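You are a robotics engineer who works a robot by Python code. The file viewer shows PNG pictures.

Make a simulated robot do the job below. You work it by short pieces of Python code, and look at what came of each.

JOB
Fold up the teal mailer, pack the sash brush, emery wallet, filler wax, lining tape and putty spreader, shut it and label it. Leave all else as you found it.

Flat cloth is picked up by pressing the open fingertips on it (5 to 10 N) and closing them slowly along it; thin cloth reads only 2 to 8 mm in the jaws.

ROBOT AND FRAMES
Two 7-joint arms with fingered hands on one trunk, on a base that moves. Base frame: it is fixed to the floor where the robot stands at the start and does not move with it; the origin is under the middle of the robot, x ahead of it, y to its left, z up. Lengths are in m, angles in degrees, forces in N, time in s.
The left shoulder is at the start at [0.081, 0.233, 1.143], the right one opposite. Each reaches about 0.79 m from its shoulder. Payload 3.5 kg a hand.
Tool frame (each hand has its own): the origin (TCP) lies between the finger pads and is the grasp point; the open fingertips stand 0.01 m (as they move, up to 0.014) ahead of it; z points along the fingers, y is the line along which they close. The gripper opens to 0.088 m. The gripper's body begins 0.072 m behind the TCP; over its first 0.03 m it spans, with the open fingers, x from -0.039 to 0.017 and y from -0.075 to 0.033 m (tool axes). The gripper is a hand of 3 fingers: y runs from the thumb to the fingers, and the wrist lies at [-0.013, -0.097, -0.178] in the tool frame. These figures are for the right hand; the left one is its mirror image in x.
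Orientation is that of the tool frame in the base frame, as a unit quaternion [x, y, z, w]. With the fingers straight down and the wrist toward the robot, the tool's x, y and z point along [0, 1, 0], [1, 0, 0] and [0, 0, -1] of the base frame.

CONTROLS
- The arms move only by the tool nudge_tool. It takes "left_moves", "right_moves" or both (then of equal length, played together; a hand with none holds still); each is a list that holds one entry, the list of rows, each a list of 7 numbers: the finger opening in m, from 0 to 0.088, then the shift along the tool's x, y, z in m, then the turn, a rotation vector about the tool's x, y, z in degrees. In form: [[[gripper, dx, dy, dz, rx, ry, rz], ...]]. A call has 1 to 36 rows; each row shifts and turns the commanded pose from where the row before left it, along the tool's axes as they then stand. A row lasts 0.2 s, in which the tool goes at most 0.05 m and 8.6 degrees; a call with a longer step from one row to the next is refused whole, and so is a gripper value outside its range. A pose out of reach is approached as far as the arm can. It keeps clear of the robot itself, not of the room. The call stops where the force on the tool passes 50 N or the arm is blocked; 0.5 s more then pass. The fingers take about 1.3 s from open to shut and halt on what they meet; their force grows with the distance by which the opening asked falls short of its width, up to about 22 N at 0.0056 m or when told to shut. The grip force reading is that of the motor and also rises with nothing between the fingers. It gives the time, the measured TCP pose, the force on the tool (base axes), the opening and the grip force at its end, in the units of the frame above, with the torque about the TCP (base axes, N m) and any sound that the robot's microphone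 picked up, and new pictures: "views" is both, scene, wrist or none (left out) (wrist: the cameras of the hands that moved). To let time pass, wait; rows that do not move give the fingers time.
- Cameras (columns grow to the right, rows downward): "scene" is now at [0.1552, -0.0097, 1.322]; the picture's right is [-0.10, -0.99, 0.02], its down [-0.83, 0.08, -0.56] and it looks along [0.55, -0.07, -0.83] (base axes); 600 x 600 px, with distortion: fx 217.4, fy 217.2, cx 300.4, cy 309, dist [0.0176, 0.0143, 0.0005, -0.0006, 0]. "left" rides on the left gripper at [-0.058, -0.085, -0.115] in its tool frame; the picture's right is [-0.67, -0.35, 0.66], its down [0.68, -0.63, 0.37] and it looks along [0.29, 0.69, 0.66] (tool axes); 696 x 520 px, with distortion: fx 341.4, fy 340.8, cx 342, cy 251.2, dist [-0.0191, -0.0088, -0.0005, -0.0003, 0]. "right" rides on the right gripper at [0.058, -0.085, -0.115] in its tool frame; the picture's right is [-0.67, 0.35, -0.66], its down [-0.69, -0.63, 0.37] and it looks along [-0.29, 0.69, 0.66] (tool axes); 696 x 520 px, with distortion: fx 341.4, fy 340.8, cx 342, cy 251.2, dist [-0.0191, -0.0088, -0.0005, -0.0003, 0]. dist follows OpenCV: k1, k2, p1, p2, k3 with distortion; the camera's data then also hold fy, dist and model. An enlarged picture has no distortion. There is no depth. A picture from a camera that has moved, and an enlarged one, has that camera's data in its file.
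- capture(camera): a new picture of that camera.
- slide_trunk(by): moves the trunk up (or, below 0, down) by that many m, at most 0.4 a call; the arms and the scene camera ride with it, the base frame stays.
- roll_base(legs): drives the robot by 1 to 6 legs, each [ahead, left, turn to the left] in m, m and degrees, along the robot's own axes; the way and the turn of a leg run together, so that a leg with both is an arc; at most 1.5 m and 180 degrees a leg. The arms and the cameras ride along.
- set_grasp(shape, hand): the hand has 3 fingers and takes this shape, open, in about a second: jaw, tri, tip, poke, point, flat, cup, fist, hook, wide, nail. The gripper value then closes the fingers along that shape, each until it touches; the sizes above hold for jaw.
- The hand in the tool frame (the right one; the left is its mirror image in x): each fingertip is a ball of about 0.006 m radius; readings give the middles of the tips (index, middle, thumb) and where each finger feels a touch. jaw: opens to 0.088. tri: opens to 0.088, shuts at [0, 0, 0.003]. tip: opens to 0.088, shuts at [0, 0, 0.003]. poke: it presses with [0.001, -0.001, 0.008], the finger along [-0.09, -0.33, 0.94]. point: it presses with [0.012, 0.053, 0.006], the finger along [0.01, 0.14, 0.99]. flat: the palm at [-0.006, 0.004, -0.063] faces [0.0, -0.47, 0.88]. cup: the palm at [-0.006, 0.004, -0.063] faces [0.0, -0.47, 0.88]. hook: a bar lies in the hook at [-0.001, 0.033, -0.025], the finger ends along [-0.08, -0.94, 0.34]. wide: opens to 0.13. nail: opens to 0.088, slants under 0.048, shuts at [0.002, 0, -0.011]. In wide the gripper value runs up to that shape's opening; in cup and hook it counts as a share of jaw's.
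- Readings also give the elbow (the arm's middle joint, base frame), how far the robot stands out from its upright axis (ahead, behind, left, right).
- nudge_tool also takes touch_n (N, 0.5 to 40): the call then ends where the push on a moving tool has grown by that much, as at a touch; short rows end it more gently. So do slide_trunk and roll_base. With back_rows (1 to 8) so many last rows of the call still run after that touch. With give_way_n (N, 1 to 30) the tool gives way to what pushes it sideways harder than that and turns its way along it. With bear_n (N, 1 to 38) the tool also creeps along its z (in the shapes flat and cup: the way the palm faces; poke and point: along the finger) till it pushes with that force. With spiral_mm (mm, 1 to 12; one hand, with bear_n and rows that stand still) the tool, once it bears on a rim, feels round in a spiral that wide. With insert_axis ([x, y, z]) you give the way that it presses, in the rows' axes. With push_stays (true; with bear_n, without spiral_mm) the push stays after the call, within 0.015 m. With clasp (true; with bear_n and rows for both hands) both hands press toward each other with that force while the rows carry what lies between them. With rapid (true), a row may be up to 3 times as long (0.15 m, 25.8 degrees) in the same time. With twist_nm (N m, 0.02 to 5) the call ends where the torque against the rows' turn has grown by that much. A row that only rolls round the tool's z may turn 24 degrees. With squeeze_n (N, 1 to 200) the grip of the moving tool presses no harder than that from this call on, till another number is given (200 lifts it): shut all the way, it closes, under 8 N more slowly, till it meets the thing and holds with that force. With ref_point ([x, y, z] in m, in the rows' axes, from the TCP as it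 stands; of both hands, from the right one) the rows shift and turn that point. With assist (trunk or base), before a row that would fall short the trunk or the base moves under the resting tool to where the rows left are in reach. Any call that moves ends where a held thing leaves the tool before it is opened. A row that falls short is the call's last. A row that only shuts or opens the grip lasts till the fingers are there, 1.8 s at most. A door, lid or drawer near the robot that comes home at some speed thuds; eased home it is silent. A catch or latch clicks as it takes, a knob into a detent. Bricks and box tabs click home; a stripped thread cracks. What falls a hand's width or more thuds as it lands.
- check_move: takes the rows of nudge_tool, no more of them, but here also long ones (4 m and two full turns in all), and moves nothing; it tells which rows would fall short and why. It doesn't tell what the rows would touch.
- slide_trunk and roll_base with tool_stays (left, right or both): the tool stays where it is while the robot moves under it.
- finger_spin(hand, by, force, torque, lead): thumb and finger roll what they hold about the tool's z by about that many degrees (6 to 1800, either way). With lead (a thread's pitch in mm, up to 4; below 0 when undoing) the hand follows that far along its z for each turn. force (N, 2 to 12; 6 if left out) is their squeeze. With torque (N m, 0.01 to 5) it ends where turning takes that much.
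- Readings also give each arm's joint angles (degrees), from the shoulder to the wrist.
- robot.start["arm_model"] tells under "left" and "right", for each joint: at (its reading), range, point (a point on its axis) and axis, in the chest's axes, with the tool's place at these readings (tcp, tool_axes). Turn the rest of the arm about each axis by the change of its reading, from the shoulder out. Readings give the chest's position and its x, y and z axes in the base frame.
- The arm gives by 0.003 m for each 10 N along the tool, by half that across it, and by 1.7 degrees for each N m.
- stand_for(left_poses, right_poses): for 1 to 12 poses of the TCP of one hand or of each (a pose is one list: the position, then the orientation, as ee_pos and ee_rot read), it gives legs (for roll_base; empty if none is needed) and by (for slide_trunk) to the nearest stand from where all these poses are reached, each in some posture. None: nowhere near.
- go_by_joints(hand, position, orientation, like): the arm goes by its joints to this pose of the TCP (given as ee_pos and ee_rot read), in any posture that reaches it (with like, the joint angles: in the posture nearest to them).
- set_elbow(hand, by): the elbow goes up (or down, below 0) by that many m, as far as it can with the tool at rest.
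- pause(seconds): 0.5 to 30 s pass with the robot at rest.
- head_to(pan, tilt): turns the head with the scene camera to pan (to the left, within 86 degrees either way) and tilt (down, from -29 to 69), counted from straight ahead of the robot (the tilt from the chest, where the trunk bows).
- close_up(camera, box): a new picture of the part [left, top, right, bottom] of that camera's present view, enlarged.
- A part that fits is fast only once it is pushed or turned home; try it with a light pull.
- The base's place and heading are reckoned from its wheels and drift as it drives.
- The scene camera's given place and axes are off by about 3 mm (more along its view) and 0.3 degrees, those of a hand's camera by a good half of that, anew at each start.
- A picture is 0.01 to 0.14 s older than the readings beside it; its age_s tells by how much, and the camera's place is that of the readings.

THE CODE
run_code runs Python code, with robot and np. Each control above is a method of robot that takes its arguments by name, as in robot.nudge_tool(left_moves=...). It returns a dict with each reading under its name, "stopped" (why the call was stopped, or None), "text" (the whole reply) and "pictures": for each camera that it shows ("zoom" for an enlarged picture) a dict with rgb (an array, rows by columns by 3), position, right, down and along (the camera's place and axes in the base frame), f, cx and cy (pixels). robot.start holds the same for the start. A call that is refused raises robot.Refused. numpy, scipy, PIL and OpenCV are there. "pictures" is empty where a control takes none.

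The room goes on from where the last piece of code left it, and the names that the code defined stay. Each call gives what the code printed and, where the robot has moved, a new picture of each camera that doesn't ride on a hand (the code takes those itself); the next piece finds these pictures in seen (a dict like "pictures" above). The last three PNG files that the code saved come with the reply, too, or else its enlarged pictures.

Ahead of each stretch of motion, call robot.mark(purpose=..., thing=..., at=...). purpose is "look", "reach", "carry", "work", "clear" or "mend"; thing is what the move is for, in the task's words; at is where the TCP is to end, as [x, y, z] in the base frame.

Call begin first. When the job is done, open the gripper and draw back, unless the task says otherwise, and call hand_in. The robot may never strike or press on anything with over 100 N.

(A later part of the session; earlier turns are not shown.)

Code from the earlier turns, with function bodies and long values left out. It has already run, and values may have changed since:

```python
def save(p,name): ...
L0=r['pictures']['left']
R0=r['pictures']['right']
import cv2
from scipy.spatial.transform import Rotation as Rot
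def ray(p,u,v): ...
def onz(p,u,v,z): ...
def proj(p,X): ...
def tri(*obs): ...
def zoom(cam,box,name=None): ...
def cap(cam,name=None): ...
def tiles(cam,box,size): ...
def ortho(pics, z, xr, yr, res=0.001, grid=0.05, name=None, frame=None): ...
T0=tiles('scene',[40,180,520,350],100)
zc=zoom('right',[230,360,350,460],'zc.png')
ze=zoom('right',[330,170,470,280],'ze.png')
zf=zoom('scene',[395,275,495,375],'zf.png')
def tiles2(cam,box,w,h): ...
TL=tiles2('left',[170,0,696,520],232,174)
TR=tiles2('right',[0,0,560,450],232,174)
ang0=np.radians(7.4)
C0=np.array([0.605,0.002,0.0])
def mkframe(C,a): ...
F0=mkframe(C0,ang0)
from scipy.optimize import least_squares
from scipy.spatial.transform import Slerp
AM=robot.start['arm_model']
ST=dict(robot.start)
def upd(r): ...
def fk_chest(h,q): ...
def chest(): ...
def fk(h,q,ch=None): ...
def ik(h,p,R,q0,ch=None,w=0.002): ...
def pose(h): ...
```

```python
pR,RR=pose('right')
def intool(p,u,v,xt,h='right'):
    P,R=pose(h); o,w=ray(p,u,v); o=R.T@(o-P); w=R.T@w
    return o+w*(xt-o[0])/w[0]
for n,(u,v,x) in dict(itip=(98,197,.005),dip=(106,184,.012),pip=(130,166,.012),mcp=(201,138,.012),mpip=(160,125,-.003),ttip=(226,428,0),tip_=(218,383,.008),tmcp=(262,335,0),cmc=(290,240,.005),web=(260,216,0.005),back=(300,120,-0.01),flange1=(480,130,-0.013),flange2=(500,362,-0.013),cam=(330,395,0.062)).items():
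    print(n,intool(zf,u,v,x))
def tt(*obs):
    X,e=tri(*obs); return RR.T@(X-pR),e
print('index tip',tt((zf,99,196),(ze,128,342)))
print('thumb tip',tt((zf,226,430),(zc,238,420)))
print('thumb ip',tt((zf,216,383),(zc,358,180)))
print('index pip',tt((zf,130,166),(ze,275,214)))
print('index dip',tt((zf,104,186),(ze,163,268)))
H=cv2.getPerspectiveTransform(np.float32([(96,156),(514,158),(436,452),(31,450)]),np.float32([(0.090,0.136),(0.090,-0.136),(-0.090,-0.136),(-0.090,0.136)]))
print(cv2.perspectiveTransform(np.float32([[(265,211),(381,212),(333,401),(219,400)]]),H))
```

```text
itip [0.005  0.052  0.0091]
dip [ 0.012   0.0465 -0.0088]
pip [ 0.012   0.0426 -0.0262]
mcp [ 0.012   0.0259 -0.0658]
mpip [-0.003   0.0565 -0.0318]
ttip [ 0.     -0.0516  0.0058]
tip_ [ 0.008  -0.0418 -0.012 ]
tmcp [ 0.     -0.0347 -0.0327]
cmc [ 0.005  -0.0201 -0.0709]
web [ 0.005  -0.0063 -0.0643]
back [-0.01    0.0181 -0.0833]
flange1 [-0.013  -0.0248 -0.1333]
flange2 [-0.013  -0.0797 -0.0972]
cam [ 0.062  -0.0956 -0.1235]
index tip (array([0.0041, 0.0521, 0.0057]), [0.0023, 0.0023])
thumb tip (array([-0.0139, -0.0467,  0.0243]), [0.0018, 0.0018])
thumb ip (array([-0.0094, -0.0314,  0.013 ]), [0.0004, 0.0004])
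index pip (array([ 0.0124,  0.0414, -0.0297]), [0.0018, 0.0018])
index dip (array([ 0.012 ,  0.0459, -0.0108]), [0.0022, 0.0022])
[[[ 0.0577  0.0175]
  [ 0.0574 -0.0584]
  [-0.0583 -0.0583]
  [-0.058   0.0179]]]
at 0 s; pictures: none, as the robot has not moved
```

```python
BX=dict(C=np.array([0.605,0.002,0.802]),a=7.4)
def Rz(d): return Rot.from_euler('z',d,degrees=True).as_matrix()
def Rx(d): return Rot.from_euler('x',d,degrees=True).as_matrix()
def Ry(d): return Rot.from_euler('y',d,degrees=True).as_matrix()
N0=np.array([[0,1,0],[1,0,0],[0,0,-1.]]).T
def B(u,v,z): return BX['C']+Rz(BX['a'])@np.array([u,v,z])
def toB(p): return (np.array(p)-BX['C'])@Rz(BX['a'])
def ori(yaw=0,beta=0,lean=0,box=True): return Rz((BX['a'] if box else 0)+yaw)@Rx(lean)@Ry(-beta)@N0
def quat(R): return Rot.from_matrix(R).as_quat().tolist()
c,A=chest()
tests=[('left','front',B(-0.15,0.02,0.0),ori(0,20)),('left','wing thumb',B(0.24,0.17,0.01),ori(-90,20)),('left','wing idx',B(0.24,0.17,0.01),ori(90,-35)),
('left','back up',B(0.05,0.15,0.08),ori(0,0,-60)),
('left','side th',B(-0.04,0.28,0.01),ori(-90,20)),('left','side in',B(0,0.10,0.12),ori(-90,0)),('left','side idx',B(-0.04,0.28,0.01),ori(90,-30)),
('right','side th',B(-0.04,-0.28,0.01),ori(90,20)),('right','side in',B(0,-0.1,0.12),ori(90,0)),('right','hold',B(0.02,-0.03,0.0),ori(70,20)),
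('left','emery',np.array([0.935,0.42,0.81]),ori(0,0,box=False)),('right','wax',np.array([0.715,-0.43,0.81]),ori(-35,0,box=False))]
for dx in (0.12,0.17,0.21):
    print(dx)
    for h,n,p,R in tests:
        best=None
        for q0 in ([40,50,-30,100,80,-80,90],[70,60,-40,90,60,-60,120],[30,30,0,90,0,-60,30],[60,70,-20,90,120,-30,30]):
            q,e,er=ik(h,p,R,np.array(q0,float),(c+[dx,0,0],A))
            if best is None or e+er*0.002<best[1]+best[2]*0.002-1e-4: best=(q,e,er)
        print('  ',h,n,np.round(best[0]),round(best[1],3),round(best[2],1),fk(h,best[0],(c+[dx,0,0],A))[2][3])
```

```text
0.12
   left front [  24.   11.  -70.  123.    8. -135.  119.] 0.0 0.0 [0.2703 0.2625 0.8345]
   left wing thumb [ 77.  29. -60.  11. 162. -83. -80.] 0.032 9.1 [0.4841 0.2886 1.0462]
   left wing idx [ 87.  21. -82.  11. 121. -88. 131.] 0.015 4.0 [0.4965 0.2288 1.0752]
   left back up [ 19.  42. -14. 112.  72. -47.  67.] 0.0 0.0 [0.2672 0.4309 0.9036]
   left side th [  15.   33.   12.   99.  129. -116.  -32.] 0.0 0.0 [0.2439 0.4068 0.8782]
   left side in [  52.   40.  -26.  106.  112. -104.    5.] 0.0 0.0 [0.4116 0.385  0.9764]
   left side idx [  37.  -23.   39.  119.   29. -164.  126.] 0.001 0.3 [0.3175 0.12   0.8788]
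   right side th [  36.   34.    6.   70.  139. -135.  -37.] 0.0 0.0 [ 0.3505 -0.3888  0.9178]
   right side in [  57.   33.  -23.   92.  122. -117.   -8.] 0.0 0.0 [ 0.4337 -0.3463  0.978 ]
   right hold [ 39.  24. -26.  88.  95. -72. -29.] 0.0 0.0 [ 0.3655 -0.3247  0.8946]
   left emery [ 79.  36. -86.  11. 121. -30.  -6.] 0.065 11.6 [0.4804 0.3191 1.0582]
   right wax [ 43.  59. -34.  82.  58. -82.  87.] 0.0 0.0 [ 0.3533 -0.4652  1.0084]
0.17
   left front [  17.   10.  -76.  126.    2. -138.  120.] 0.0 0.0 [0.2803 0.2599 0.8256]
   left wing thumb [ 75.  30. -57.  11. 163. -92. -76.] 0.008 2.4 [0.5311 0.2945 1.0405]
   left wing idx [  72.   27.  -37.   41.   87. -111.  152.] 0.0 0.0 [0.5274 0.2921 1.029 ]
   left back up [ 10.  43. -11. 122.  69. -48.  70.] 0.0 0.0 [0.2722 0.4378 0.8976]
   left side th [   6.   32.   15.  109.  130. -117.  -31.] 0.0 0.0 [0.2455 0.4075 0.8717]
   left side in [  48.   45.  -27.  118.  111. -101.   11.] 0.0 0.0 [0.4418 0.4093 0.9749]
   left side idx [ 119.   70. -147.  125.  100.  -46.  172.] 0.008 5.4 [0.4529 0.4298 1.2559]
   right side th [  26.   36.    7.   84.  142. -133.  -34.] 0.0 0.0 [ 0.351  -0.4058  0.8993]
   right side in [  52.   38.  -25.  105.  122. -113.   -2.] 0.0 0.0 [ 0.4629 -0.3734  0.9691]
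   right hold [ 34.  30. -30. 101.  91. -67. -22.] 0.0 0.0 [ 0.3884 -0.3556  0.8894]
   left emery [ 78.  38. -86.  11. 127. -37.  -9.] 0.031 6.3 [0.5281 0.3272 1.059 ]
   right wax [ 34.  65. -30.  96.  58. -85.  93.] 0.0 0.0 [ 0.3623 -0.4906  1.0114]
0.21
   left front [  12.    9.  -82.  128.   -4. -141.  122.] 0.0 0.0 [0.289  0.2591 0.8223]
   left wing thumb [  57.   26.   -1.   40.  113. -105.  -55.] 0.0 0.0 [0.5297 0.3233 0.9718]
   left wing idx [  66.   37.  -46.   63.   99. -113.  165.] 0.0 0.0 [0.5471 0.3473 1.021 ]
   left back up [  3.  42.  -8. 129.  67. -49.  71.] 0.0 0.0 [0.2734 0.4387 0.8949]
   left side th [  -1.   31.   18.  116.  132. -118.  -30.] 0.0 0.0 [0.2462 0.4038 0.87  ]
   left side in [ 45.  48. -28. 127. 109. -98.  16.] 0.0 0.0 [0.4672 0.4263 0.9768]
   left side idx [  12.  -23.   22.  138.   39. -164.  130.] 0.015 5.7 [0.3033 0.1302 0.844 ]
   right side th [  18.   36.    9.   94.  143. -132.  -32.] 0.0 0.0 [ 0.352  -0.415   0.8902]
   right side in [  48.   41.  -25.  115.  121. -110.    2.] 0.0 0.0 [ 0.4871 -0.3924  0.9658]
   right hold [ 30.  35. -35. 110.  87. -62. -18.] 0.0 0.0 [ 0.411  -0.381   0.8931]
   left emery [ 78.  39. -82.  11. 127. -43. -10.] 0.007 1.5 [0.5657 0.3347 1.0597]
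   right wax [ 26.  69. -26. 105.  58. -86.  98.] 0.0 0.0 [ 0.3701 -0.5068  1.0187]
at 0 s; pictures: none, as the robot has not moved
```

```python
from scipy.interpolate import PchipInterpolator
CMD={h:list(pose(h))+[0.088] for h in('left','right')}
def rang(Ra,Rb): return np.degrees(np.linalg.norm(Rot.from_matrix(Ra.T@Rb).as_rotvec()))
def curve(h,keys,v=0.04,w=8.0,start=None):
    s0=start or CMD[h]
    K=[tuple(s0)]
    for k in keys:
        k=list(k)+[None]*(3-len(k))
        K.append((np.array(k[0] if k[0] is not None else K[-1][0],float),k[1] if k[1] is not None else K[-1][1],k[2] if k[2] is not None else K[-1][2]))
    T=[0]
    for a,b in zip(K[:-1],K[1:]):
        T.append(T[-1]+max(np.linalg.norm(b[0]-a[0])/v,rang(a[1],b[1])/w,abs(b[2]-a[2])/0.016,0.05))
    T=np.array(T); P=np.array([k[0] for k in K])
    Pi=PchipInterpolator(T,P) if len(K)>2 else (lambda t:P[0]+(P[1]-P[0])*t/T[1])
    S=Slerp(T,Rot.from_matrix([k[1] for k in K])); G=[k[2] for k in K]
    def f(s):
        t=min(max(s,0),1)*T[-1]; return (np.array(Pi(t)),S(t).as_matrix(),float(np.interp(t,T,G)))
    return f,T[-1]
def torows(start,poses):
    p,R=start[0],start[1]; rows=[]
    for q,Q,g in poses:
        rows.append([float(g)]+(R.T@(q-p)).tolist()+np.degrees(Rot.from_matrix(R.T@Q).as_rotvec()).tolist()); p,R=q,Q
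    return rows
def plan(left=None,right=None,v=0.04,w=8.0,n=None):
    cs={h:curve(h,k,v,w) for h,k in(('left',left),('right',right)) if k}
    n=n or max(1,int(np.ceil(max(c[1] for c in cs.values()))))
    while True:
        out={h:[c[0]((i+1)/n) for i in range(n)] for h,c in cs.items()}
        ok=True
        for h in out:
            r=np.array(torows(CMD[h],out[h]))
            if np.linalg.norm(r[:,1:4],axis=1).max()>0.0495 or np.linalg.norm(r[:,4:],axis=1).max()>8.55: ok=False
        if ok: return out
        n+=1
def show(r,hs=('left','right')):
    print('t',r.get('time'),'stopped:',r.get('stopped'))
    for h in hs:
        if h+'_ee_pos' in r:
            print(' ',h,'pos',r[h+'_ee_pos'],'box',toB(r[h+'_ee_pos']),'F',np.round(np.array(r[h+'_wrist_force'])@Rz(BX['a']),1),'gap',r[h+'_finger_gap'],'gf',r[h+'_grasp_force'],'q',r[h+'_joint angles'],'elb',r[h+'_elbow'])
    known=('time','left_ee','right_ee','left_wrist','right_wrist','left_finger','right_finger','left_grasp','right_grasp','left_shape','right_shape','left_joint','right_joint','left_elbow','right_elbow','trunk travel','robot x','stands out','chest','head pan')
    for l in r['text'].split('\n'):
        if not l.startswith(known): print('  >',l)
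def run(out,hold=0,quiet=False,**kw):
    n=len(next(iter(out.values())))
    out={h:list(o)+[o[-1]]*hold for h,o in out.items()}; n+=hold
    for i in range(0,n,36):
        args={h+'_moves':[torows(CMD[h],o[i:i+36])] for h,o in out.items()}
        r=upd(robot.nudge_tool(**args,**kw))
        for h,o in out.items():
            last=o[min(i+36,n)-1]
            p,R=pose(h)
            if r['stopped'] or 'bear_n' in kw or 'give_way_n' in kw or np.linalg.norm(p-last[0])>0.008: CMD[h]=[p,R,last[2]]
            else: CMD[h]=list(last)
            if not quiet: print(' ',h,'err mm',np.round((p-last[0])@Rz(BX['a'])*1000,1),'deg',round(rang(R,last[1]),2))
        if r['stopped']: break
    if not quiet: show(r,tuple(out))
    return r
def go(left=None,right=None,v=0.04,w=8.0,n=None,**kw): return run(plan(left,right,v,w,n),**kw)
def chk(left=None,right=None,v=0.04,w=8.0):
    out=plan(left,right,v,w); n=len(next(iter(out.values())))
    st=int(np.ceil(n/36))
    args={h+'_moves':[torows(CMD[h],o[::-1][::st][::-1])] for h,o in out.items()}
    print(n,'rows:',robot.check_move(**args)['text'])
def mark(purpose,thing,at): robot.mark(purpose=purpose,thing=thing,at=[float(x) for x in at])
def tips(h):
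    p,R=pose(h); return np.array(ST[h+'_fingertips'])@R.T+p
def sync(h): CMD[h]=list(pose(h))+[CMD[h][2]]
Lk=[(B(0.02,0.05,0.10),ori(-55,8),0.02),(B(0.03,0.05,0.022),ori(-70,10),0.008)]
Rk=[(B(-0.18,-0.15,0.075),ori(0,8),0.05),(B(-0.158,-0.06,0.022),ori(0,11),0.04)]
chk(Lk,Rk)
```

```text
9 rows: every row is in reach
left fingertips at the last pose, as now bent (base frame): [[0.645, 0.011, 0.832], [0.658, 0.016, 0.831], [0.604, 0.1, 0.815]]
right fingertips at the last pose, as now bent (base frame): [[0.503, -0.065, 0.834], [0.506, -0.079, 0.833], [0.407, -0.082, 0.815]]
at 0 s; pictures: scene
```

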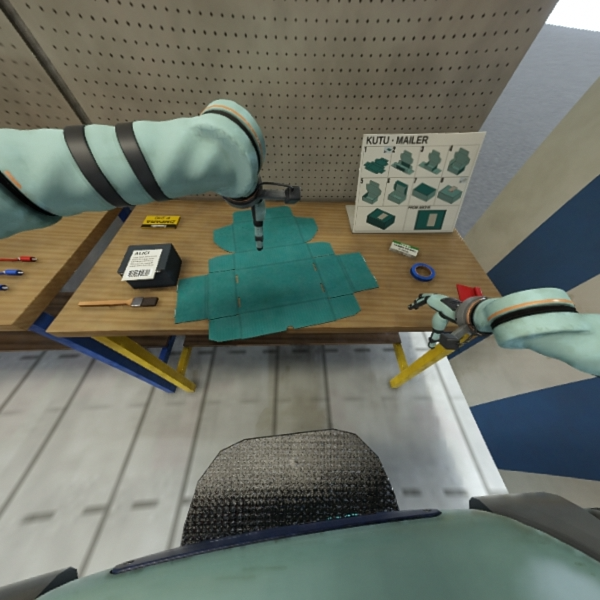

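```python
mark('reach','teal mailer front wall',Rk[-1][0])
r=upd(robot.set_grasp(shape='nail',hand='right')); print(r['right_fingertips'])
r=go(Lk,Rk)
print(r['text'])
print(toB(tips('right')),toB(tips('left')))
pr=cap('right','r1.png'); pl=cap('left','l1.png')
zs=zoom('scene',[250,280,350,380],'s1.png')
```

```text
[[0.0014, 0.0493, 0.0014], [-0.0077, -0.0031, -0.0357], [0.0003, -0.0497, 0.0009]]
  left err mm [-0.7 -0.4  0.3] deg 0.42
  right err mm [-0.3  4.1  2.5] deg 0.17
t 4.0 stopped: None
  left pos [0.6277, 0.055, 0.8243] box [0.0293 0.0496 0.0223] F [0.1 0.8 0.4] gap 0.0069 gf 0.0 q [67.1, 34.9, -54.5, 65.7, 104.1, -51.7, -21.2] elb [0.3364, 0.3318, 1.0163]
  right pos [0.4552, -0.0738, 0.8265] box [-0.1583 -0.0559  0.0245] F [-0.6 -0.3 -0.3] gap 0.0407 gf 0.1 q [39.2, 34.1, -50.2, 125.3, 37.4, -106.9, 95.7] elb [0.2384, -0.3679, 0.9086]
  > left joints allow a turn about the tool's z of: [40.0, -150.0]
  > right joints allow a turn about the tool's z of: [60.0, -310.0]
time: 4.0
left_ee_pos: [0.6277, 0.055, 0.8243]
left_ee_rot: [0.967, 0.237, 0.02, 0.088]
left_wrist_force: [0.0, 0.8, 0.4]
left_wrist_torque: [0.02, 0.02, 0.03]
left_finger_gap: 0.0069
left_grasp_force: 0.0
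left_shape: jaw
left_fingertips: [[-0.0048, 0.0106, 0.0035], [0.0085, 0.0107, 0.0043], [-0.0003, -0.0094, 0.0026]]
left_joint angles: [67.1, 34.9, -54.5, 65.7, 104.1, -51.7, -21.2]
left_elbow: [0.3364, 0.3318, 1.0163]
right_ee_pos: [0.4552, -0.0738, 0.8265]
right_ee_rot: [0.658, 0.747, 0.072, 0.064]
right_wrist_force: [-0.6, -0.4, -0.3]
right_wrist_torque: [0.0, 0.04, 0.01]
right_finger_gap: 0.0407
right_grasp_force: 0.1
right_shape: nail
right_fingertips: [[0.0011, 0.0262, -0.0111], [-0.0072, -0.0034, -0.0403], [0.0012, -0.0277, -0.0112]]
right_joint angles: [39.2, 34.1, -50.2, 125.3, 37.4, -106.9, 95.7]
right_elbow: [0.2384, -0.3679, 0.9086]
left joints allow a turn about the tool's z of: [40.0, -150.0]
right joints allow a turn about the tool's z of: [60.0, -310.0]
trunk travel left (down, up): [-0.207, 0.247]
robot x, y, heading: [-0.0001, 0.0032, -0.2]
stands out: [0.661, 0.23, 0.407, 0.436]
chest position: [0.0227, -0.0001, 1.1289]
chest axes: [[0.9863, 0.0, -0.1652], [0.0, 1.0, 0.0], [0.1652, 0.0, 0.9863]]
head pan, tilt: [-5.9, 46.7]
[[-0.1347 -0.0548  0.0404]
 [-0.1694 -0.063   0.0634]
 [-0.1876 -0.0546  0.0302]] [[0.0286 0.0376 0.0208]
 [0.0412 0.0419 0.02  ]
 [0.026  0.0578 0.0181]]
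at 4 s; pictures: scene, r1.png, l1.png, s1.png
```

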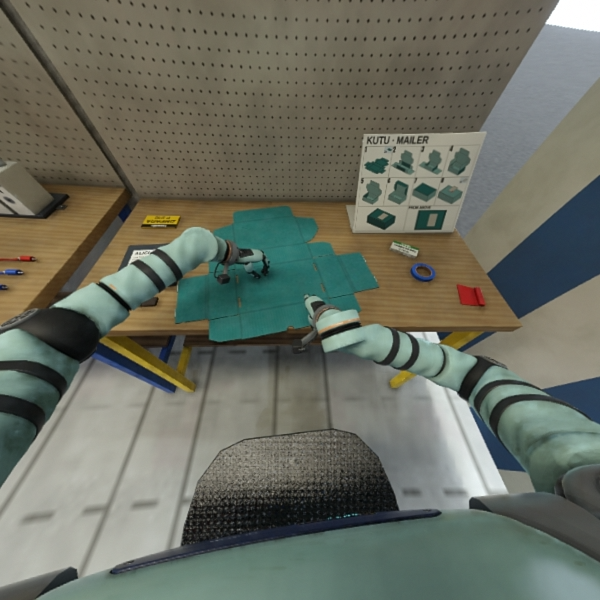

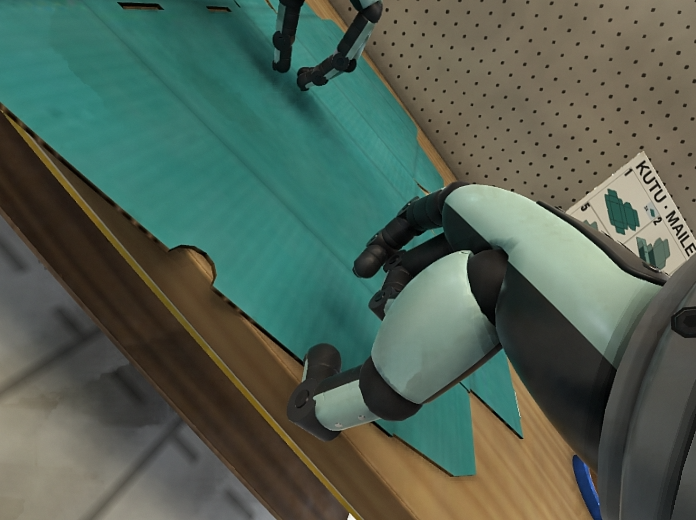

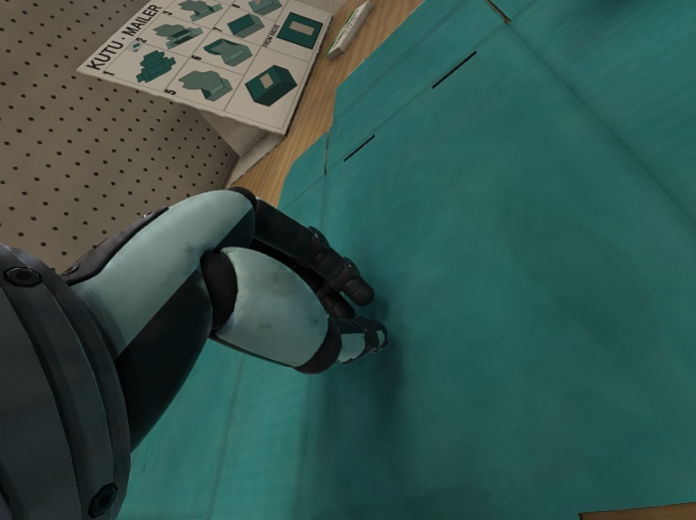

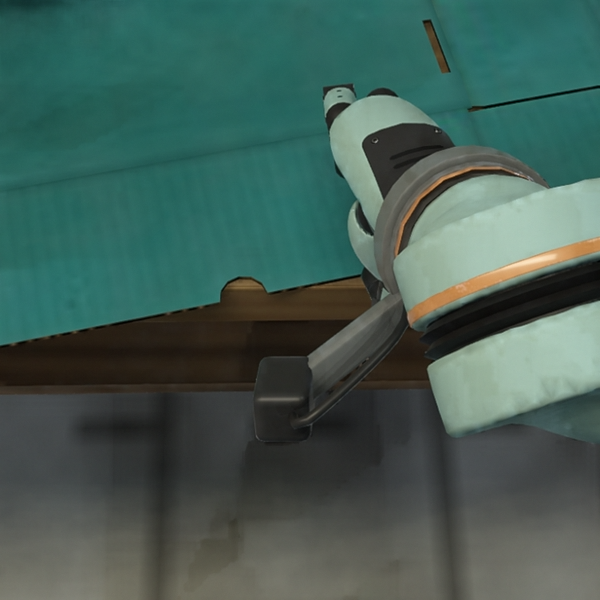

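```python
zt=zoom('right',[260,325,420,445],'zt.png')
zi=zoom('right',[320,190,480,310],'zi.png')
zl=zoom('right',[250,0,400,112],'zl.png')
for uv in [(168,250),(215,288),(300,362),(385,432),(457,475),(474,474)]:
    print(uv,toB(onz(pr,*uv,0.802)))
print(proj(zt,tips('right')),proj(zi,tips('right')),proj(zl,tips('left')))
```

```text
(168, 250) [-0.1659  0.0088  0.    ]
(215, 288) [-0.1652 -0.0156  0.    ]
(300, 362) [-0.1665 -0.0677  0.    ]
(385, 432) [-0.1664 -0.1309  0.    ]
(457, 475) [-0.1573 -0.1988  0.    ]
(474, 474) [-0.1475 -0.2193  0.    ]
[[ 420.4014 -255.6706]
 [ 607.8325  -77.3812]
 [ 218.9827  159.2803]] [[162.9264 322.6002]
 [352.1823 502.6253]
 [-40.4532 741.5909]] [[239.2828 383.9166]
 [241.1623 357.7464]
 [143.9854 302.9861]]
at 4 s; pictures: zt.png, zi.png, zl.png
```

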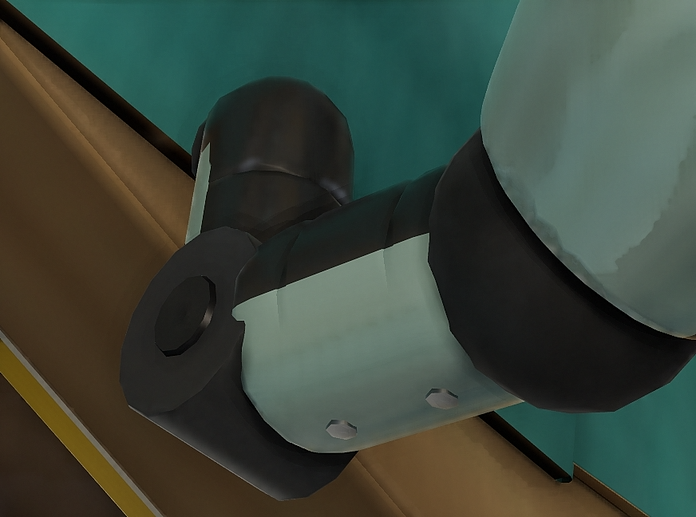

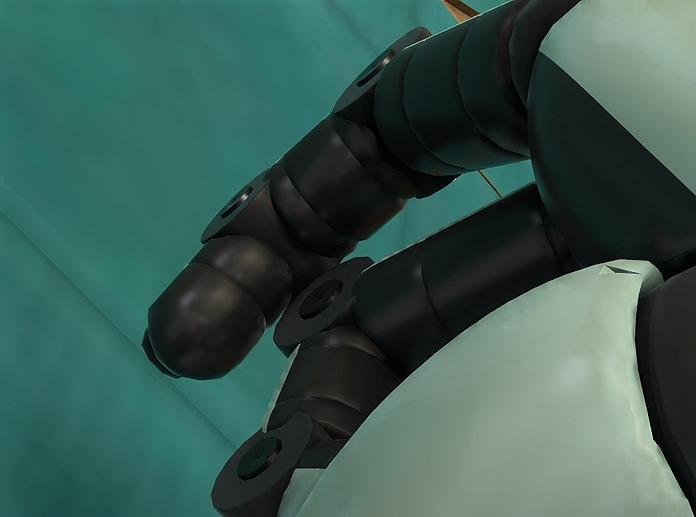

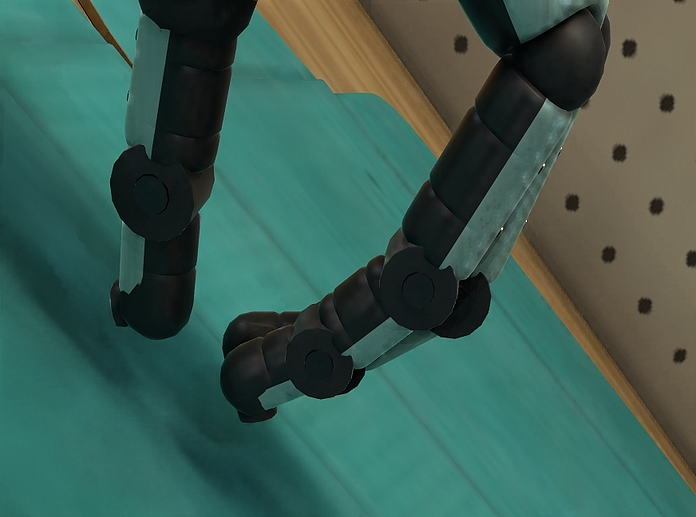

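```python
zl=zoom('right',[262,45,342,105],'zl.png')
zl2=zoom('left',[320,260,420,370],'zl2.png')
```

```text
at 4 s; pictures: zl.png, zl2.png
```

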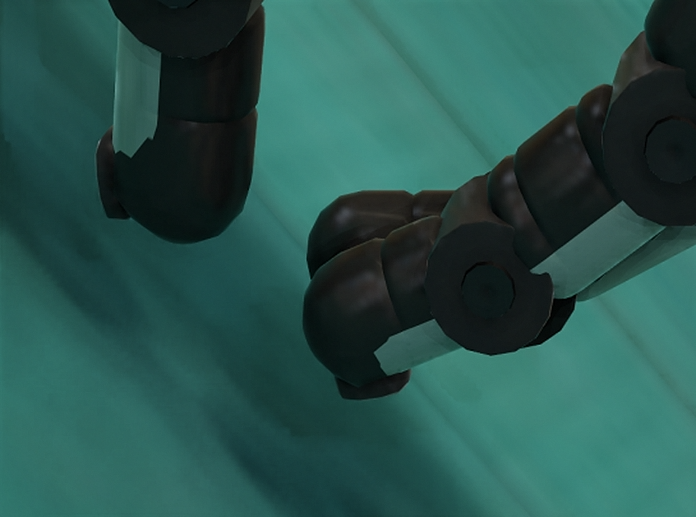

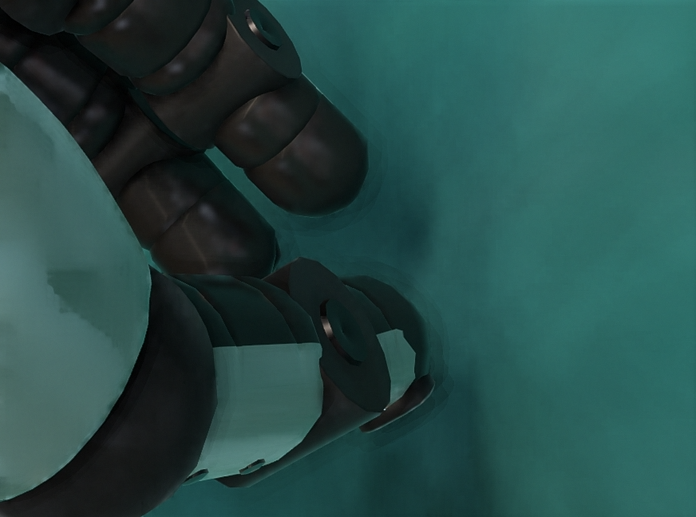

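```python
mark('work','teal mailer base (hold down)',B(0.03,0.05,0.008))
r=go(left=[(B(0.03,0.05,0.014),)],n=2,hold=4,bear_n=8,push_stays=True)
print(r['text']); print(toB(tips('left')))
```

```text
left err mm [-0.6 -1.1  0.6] deg 0.36
t 5.5 stopped: None
  left pos [0.6279, 0.0543, 0.8166] box [0.0294 0.0489 0.0146] F [-1.7  1.4  7.7] gap 0.0072 gf 0.1 q [66.5, 33.7, -54.1, 63.7, 104.2, -51.5, -22.9] elb [0.339, 0.3272, 1.0105]
  > left_mean force: [-1.33, 2.7, 9.59]
  > left_still pressing with: 8
  > left_touch: [-, -, [-0.0031, -0.0136, 0.0103]]
  > right_mean force: [-0.14, 0.01, -0.02]
  > left joints allow a turn about the tool's z of: [30.0, -150.0]
time: 5.5
left_ee_pos: [0.6279, 0.0543, 0.8166]
left_ee_rot: [0.967, 0.237, 0.019, 0.087]
left_wrist_force: [-1.9, 1.2, 7.7]
left_mean force: [-1.33, 2.7, 9.59]
left_still pressing with: 8
left_wrist_torque: [0.09, 0.06, 0.0]
left_finger_gap: 0.0072
left_grasp_force: 0.1
left_shape: jaw
left_fingertips: [[-0.0048, 0.0106, 0.0035], [0.0085, 0.0107, 0.0043], [-0.0004, -0.0119, 0.0018]]
left_touch: [-, -, [-0.0031, -0.0136, 0.0103]]
left_joint angles: [66.5, 33.7, -54.1, 63.7, 104.2, -51.5, -22.9]
left_elbow: [0.339, 0.3272, 1.0105]
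right_ee_pos: [0.4551, -0.0753, 0.8272]
right_ee_rot: [0.658, 0.747, 0.072, 0.064]
right_wrist_force: [0.5, -0.2, 0.7]
right_mean force: [-0.14, 0.01, -0.02]
right_wrist_torque: [-0.03, 0.04, -0.01]
right_finger_gap: 0.0407
right_grasp_force: 0.0
right_shape: nail
right_fingertips: [[0.0011, 0.0262, -0.0111], [-0.0072, -0.0034, -0.0403], [0.0012, -0.0277, -0.0112]]
right_joint angles: [39.2, 34.2, -50.2, 125.2, 37.4, -106.7, 95.6]
right_elbow: [0.2384, -0.3665, 0.9088]
left joints allow a turn about the tool's z of: [30.0, -150.0]
trunk travel left (down, up): [-0.207, 0.247]
robot x, y, heading: [-0.0001, 0.0032, -0.2]
stands out: [0.662, 0.23, 0.403, 0.437]
chest position: [0.0219, 0.0015, 1.1284]
chest axes: [[0.9865, -0.0001, -0.164], [0.0001, 1.0, -0.0002], [0.164, 0.0002, 0.9865]]
head pan, tilt: [-5.9, 46.7]
[[0.0287 0.0369 0.0131]
 [0.0413 0.0412 0.0122]
 [0.0251 0.0595 0.0107]]
at 6 s; pictures: scene
```

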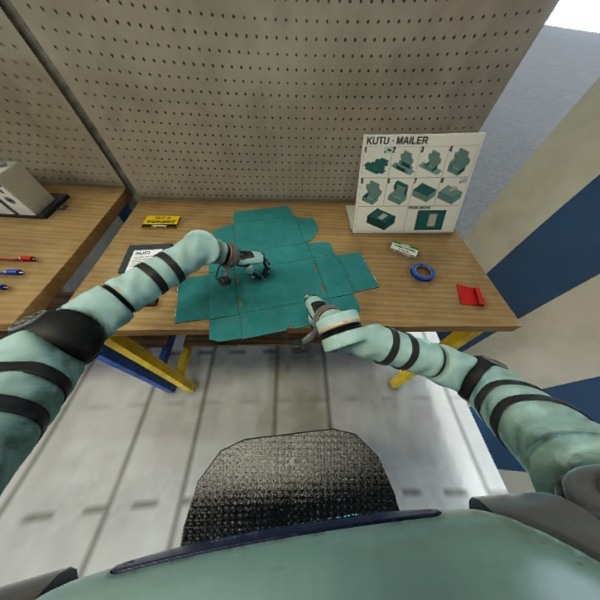

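```python
BX['C'][2]=0.804
mark('reach','teal mailer front wall',B(-0.150,-0.058,-0.001))
sync('right')
r=go(right=[(B(-0.151,-0.058,0.008),),(B(-0.150,-0.058,-0.005),)],v=0.005,touch_n=2)
print(toB(tips('right')), r.get('right_touch'))
p,R=pose('right')
if r.get('right_touch'):
    for t in r['right_touch']:
        if t is not None and not isinstance(t,str): print(toB(p+R@np.array(t)))
zt=zoom('right',[240,300,440,450],'zt.png')
```

```text
right err mm [-0.5 -3.4  0.6] deg 0.0
t 7.8 stopped: stopped in row 7 (right hand): the force on the tool changed by as much as was asked; the commanded pose now lies on the row's line, as far along as the tool got
  right pos [0.4637, -0.0783, 0.7996] box [-0.1505 -0.0614 -0.0044] F [-0.2 -0.4  1. ] gap 0.0403 gf 0.2 q [38.5, 34.6, -52.4, 120.6, 32.4, -99.3, 93.9] elb [0.2336, -0.3701, 0.9099]
  > left_still pressing with: 8
  > left_touch: [-, -, [-0.0032, -0.0133, 0.0096]]
  > right_touch: [-, -, [-0.0026, -0.0243, -0.0049]]
  > right joints allow a turn about the tool's z of: [60.0, -310.0]
  > stopped in row 7 (right hand): the force on the tool changed by as much as was asked; the commanded pose now lies on the row's line, as far along as the tool got
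[[-0.1269 -0.0604  0.0115]
 [-0.1615 -0.0686  0.0345]
 [-0.1792 -0.0607  0.0023]] [None, None, [-0.0026, -0.0243, -0.0049]]
[-0.1753 -0.064  -0.0042]
at 8 s; pictures: scene, zt.png
```

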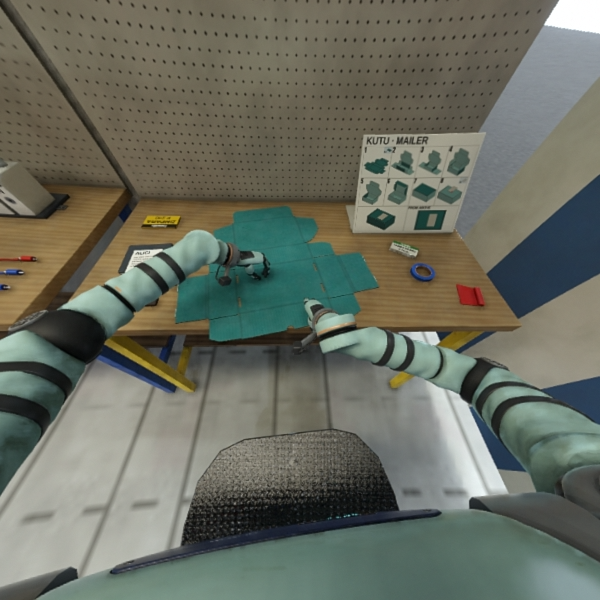

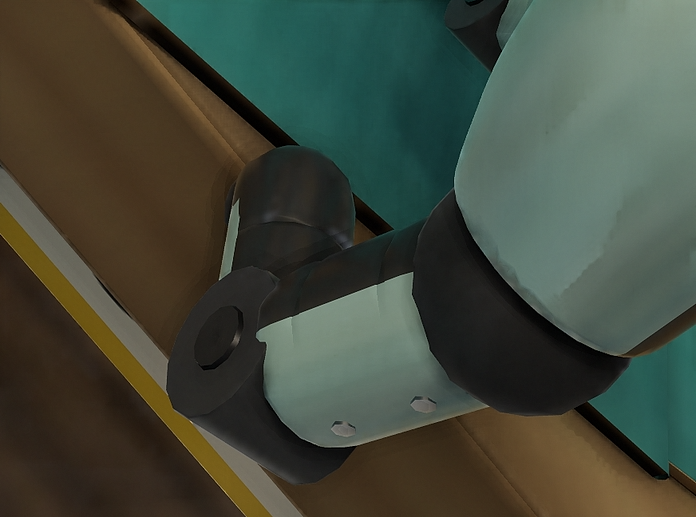

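```python
BX['C'][2]=0.803
def at(P,R,tip): return np.array(P)-R@np.array(tip)
def touches(h):
    p,R=pose(h); return [None if t is None else toB(p+R@np.array(t)) for t in (ST.get(h+'_touch') or [])]
def upd(r):
    if 'left_ee_pos' in r:
        for h in('left','right'): ST[h+'_touch']=None
    for k,v in r.items():
        if k not in('pictures',): ST[k]=v
    return r
TH=np.array(ST['right_fingertips'][2]); print(TH)
t0=toB(tips('right'))[2]
R1=ori(0,17)
mark('work','teal mailer front wall',at(B(t0[0]+0.0105,t0[1],t0[2]),R1,TH))
r=go(right=[(at(B(t0[0]+0.0105,t0[1],t0[2]-0.0003),R1,TH),R1)],n=4,hold=1,bear_n=2)
print(toB(tips('right')),touches('right'),ST['right_fingertips'])
zt=zoom('right',[240,300,440,450],'zt.png')
```

```text
[ 0.0006 -0.0269 -0.0121]
  right err mm [-2.1  1.5  3. ] deg 0.18
t 9.3 stopped: None
  right pos [0.4724, -0.0756, 0.8053] box [-0.1415 -0.0599  0.0023] F [-4.9  0.4  1.4] gap 0.0409 gf 0.1 q [37.9, 35.5, -54.3, 120.7, 23.6, -94.5, 94.4] elb [0.2294, -0.372, 0.9075]
  > left_still pressing with: 8
  > left_touch: [-, -, [-0.0018, -0.0138, 0.0095]]
  > right_touch: [-, -, [-0.0033, -0.0266, -0.0054]]
  > right joints allow a turn about the tool's z of: [70.0, -80.0]
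[[-0.1196 -0.0588  0.0205]
 [-0.1564 -0.0672  0.0399]
 [-0.1712 -0.0592  0.0048]] [None, None, array([-0.1685, -0.0632, -0.0003])] [[0.0011, 0.0262, -0.0111], [-0.0072, -0.0034, -0.0403], [0.0007, -0.0277, -0.011]]
at 9 s; pictures: scene, zt.png
```

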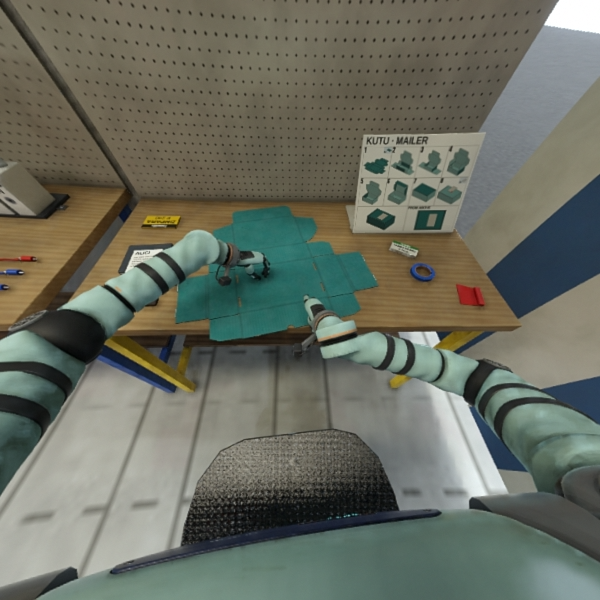

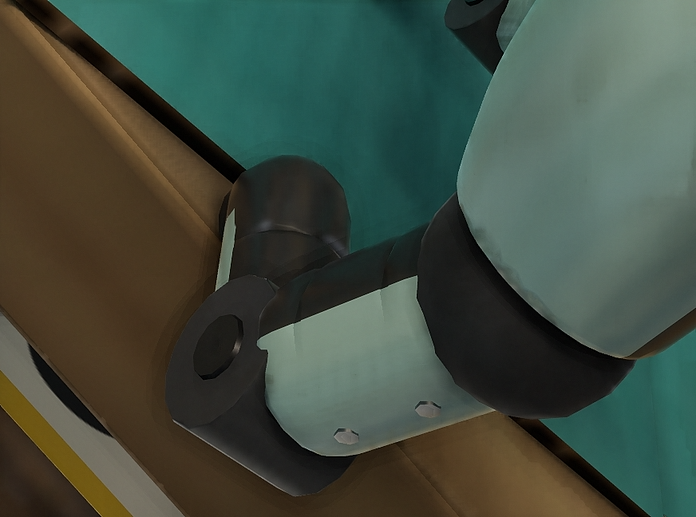

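```python
TH=np.array(ST['right_fingertips'][2])
t0=toB(tips('right'))[2]
cpt=np.array([-0.1685,t0[1],-0.0005]); off=t0-cpt
def frontarc(th,r=0.081,v=t0[1]): 
    return np.array([-0.0875-r*np.cos(np.radians(th)),v,-0.0005+r*np.sin(np.radians(th))])
keys=[(at(B(*(frontarc(th)+off)),R1,TH),R1) for th in(4,8,13,18)]
r=go(right=keys,n=4)
print(toB(tips('right')),touches('right'),ST['right_fingertips'])
zt=zoom('right',[240,300,440,450],'zt.png'); pr=cap('right','r1.png')
```

```text
right err mm [ 0.7  0.7 -4.4] deg 0.23
t 10.4 stopped: None
  right pos [0.4769, -0.0743, 0.826] box [-0.1369 -0.0592  0.023 ] F [ 0.5 -0.7 -1.3] gap 0.0408 gf 0.0 q [39.0, 34.8, -51.4, 122.7, 27.8, -98.5, 93.4] elb [0.236, -0.3699, 0.9097]
  > left_still pressing with: 8
  > left_touch: [-, -, [-0.0034, -0.0123, 0.0098]]
  > right joints allow a turn about the tool's z of: [60.0, -80.0]
[[-0.115  -0.0581  0.0412]
 [-0.1518 -0.0663  0.0606]
 [-0.166  -0.0598  0.0253]] [] [[0.0011, 0.0262, -0.0111], [-0.0072, -0.0034, -0.0403], [-0.0007, -0.0272, -0.0107]]
at 10 s; pictures: scene, zt.png, r1.png
```

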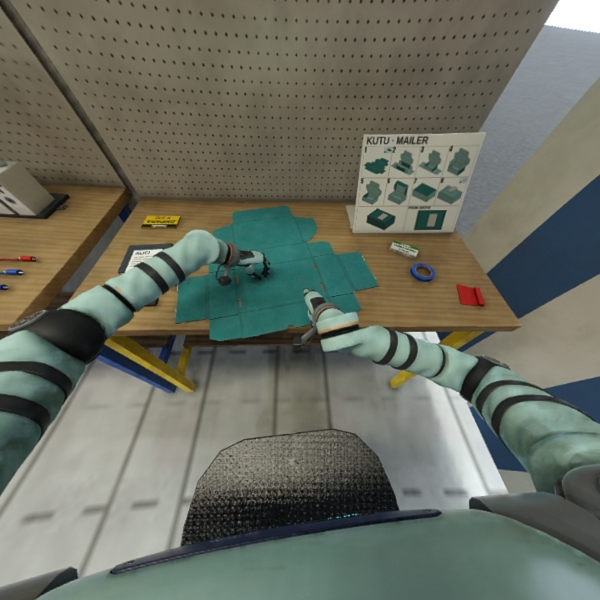

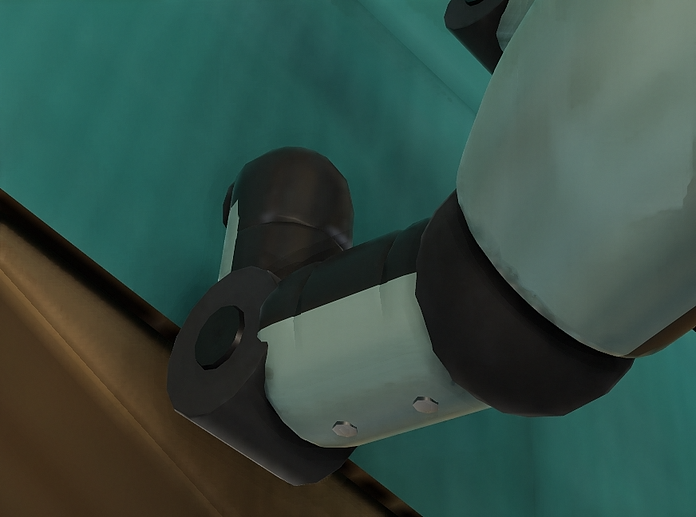

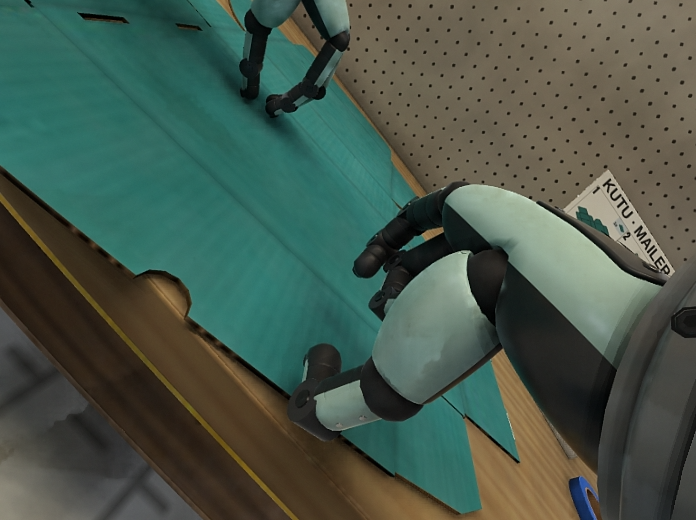

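```python
zn=zoom('right',[100,230,260,350],'zn.png')
zs=zoom('scene',[200,290,300,350],'s1.png')
F0=mkframe(C0,ang0)
TR=tiles2('right',[0,0,560,520],232,174)
o=ortho(TR,0.803,(-0.22,0.1),(-0.25,0.25),res=0.0005,name='oR.png',frame=F0,grid=0.02)
```

```text
at 10 s; pictures: zn.png, s1.png, oR.png
```

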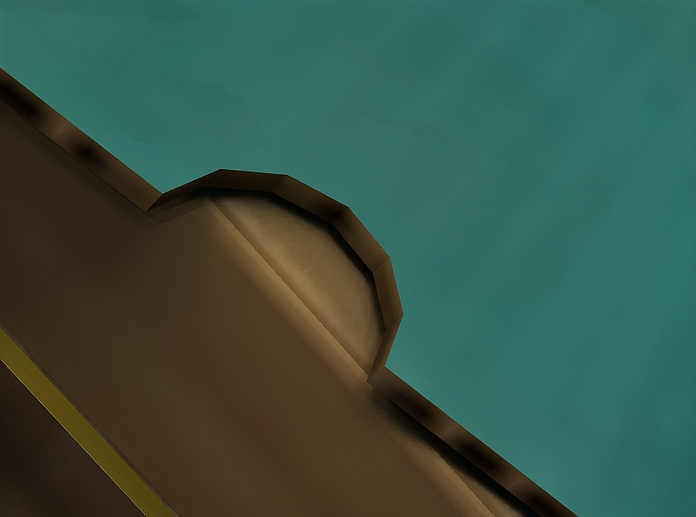

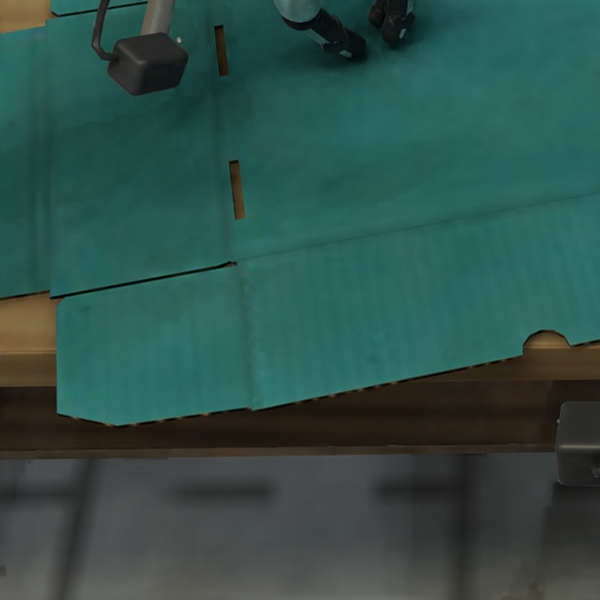

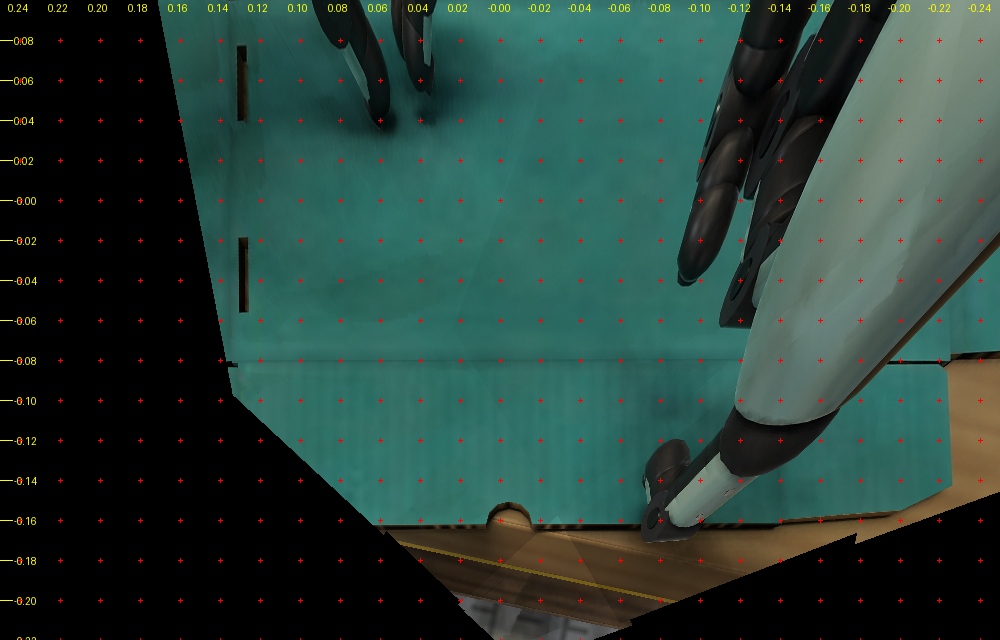

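```python
T1=tiles('scene',[165,200,385,350],100)
oS1=ortho(T1,0.803,(-0.2,0.2),(-0.33,0.33),res=0.0005,name='oS.png',frame=F0,grid=0.02)
oS0=ortho(T0,0.803,(-0.2,0.2),(-0.33,0.33),res=0.0005,frame=F0,grid=0)
def shift(a,b,box):
    l,t,r_,bt=box
    A=cv2.cvtColor(a,cv2.COLOR_RGB2GRAY)[t:bt,l:r_].astype(np.float32); 
    ga=a[...,0].astype(np.float32)-a[...,1]; gb=b[...,0].astype(np.float32)-b[...,1]
    m=cv2.matchTemplate(gb[t-20:bt+20,l-20:r_+20],ga[t:bt,l:r_],cv2.TM_CCOEFF_NORMED)
    _,mx,_,loc=cv2.minMaxLoc(m); return (-(loc[1]-20)*0.5,-(loc[0]-20)*0.5,round(mx,2))
def px(u,v): return int((0.33-v)/0.0005),int((0.2-u)/0.0005)
for u,v in[(-0.08,0.29),(-0.08,-0.29),(0.08,-0.29),(0.15,-0.2),(-0.046,0.127),(0.046,-0.127)]:
    x,y=px(u,v); print(u,v,shift(oS0,oS1,(x-45,y-45,x+45,y+45)))
print({k:v for k,v in T1[0].items() if k!='rgb'})
```

```text
-0.08 0.29 (-0.5, -1.0, 1.0)
-0.08 -0.29 (4.5, -1.0, 1.0)
0.08 -0.29 (4.5, 0.5, 1.0)
0.15 -0.2 (3.5, 1.0, 1.0)
-0.046 0.127 (1.0, -0.5, 0.95)
0.046 -0.127 (3.0, 0.5, 0.99)
{'position': array([ 0.1547, -0.0081,  1.3221]), 'right': array([-0.101 , -0.9947,  0.0169]), 'down': array([-0.8262,  0.0744, -0.5584]), 'along': array([ 0.5542, -0.0703, -0.8294]), 'f': 1310.5, 'cx': 810.0, 'cy': 653.9, 'age_s': 0.028}
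at 10 s; pictures: oS.png
```

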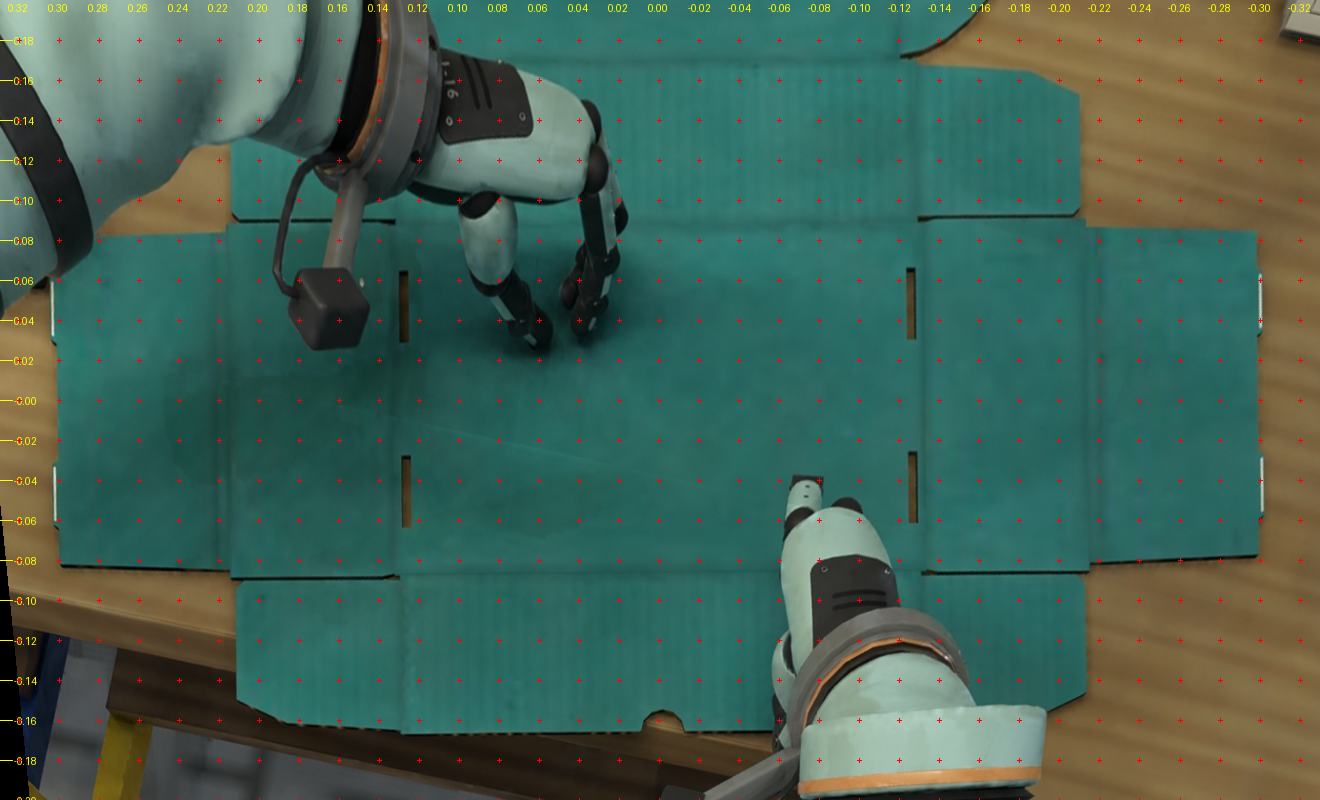

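```python
def camT(p):
    Rc=np.stack([p['right'],p['down'],p['along']],1); return np.array(p['position']),Rc
pc,Rc=camT(R0); P0=np.array(robot.start['right_ee_pos']); Q0=Rot.from_quat(robot.start['right_ee_rot']).as_matrix()
CAM={'right':(Q0.T@(pc-P0),Q0.T@Rc)}
pc,Rc=camT(L0); P0=np.array(robot.start['left_ee_pos']); Q0=Rot.from_quat(robot.start['left_ee_rot']).as_matrix()
CAM['left']=(Q0.T@(pc-P0),Q0.T@Rc)
def posecam(h):
    pc,Rc=camT(cap(h)); R=Rc@CAM[h][1].T; return pc-R@CAM[h][0],R
print(toB(posecam('right')[0]),toB(pose('right')[0]),toB(CMD['right'][0]))
print(robot.capture(camera='right').keys())
print(robot.check_move(right_moves=[[[0.04,0,0,0,0,0,0]]])['text'], tips('right'))
```

```text
[-0.1367 -0.0597  0.0244] [-0.1369 -0.0592  0.023 ] [-0.1375 -0.0599  0.0274]
dict_keys(['stopped', 'text', 'taken', 'pictures'])
every row is in reach
right fingertips at the last pose, as now bent (base frame): [[0.499, -0.07, 0.846], [0.464, -0.083, 0.865], [0.449, -0.078, 0.83]] [[ 0.4984 -0.0705  0.8442]
 [ 0.463  -0.0833  0.8636]
 [ 0.4481 -0.0787  0.8283]]
at 10 s; pictures: scene
```

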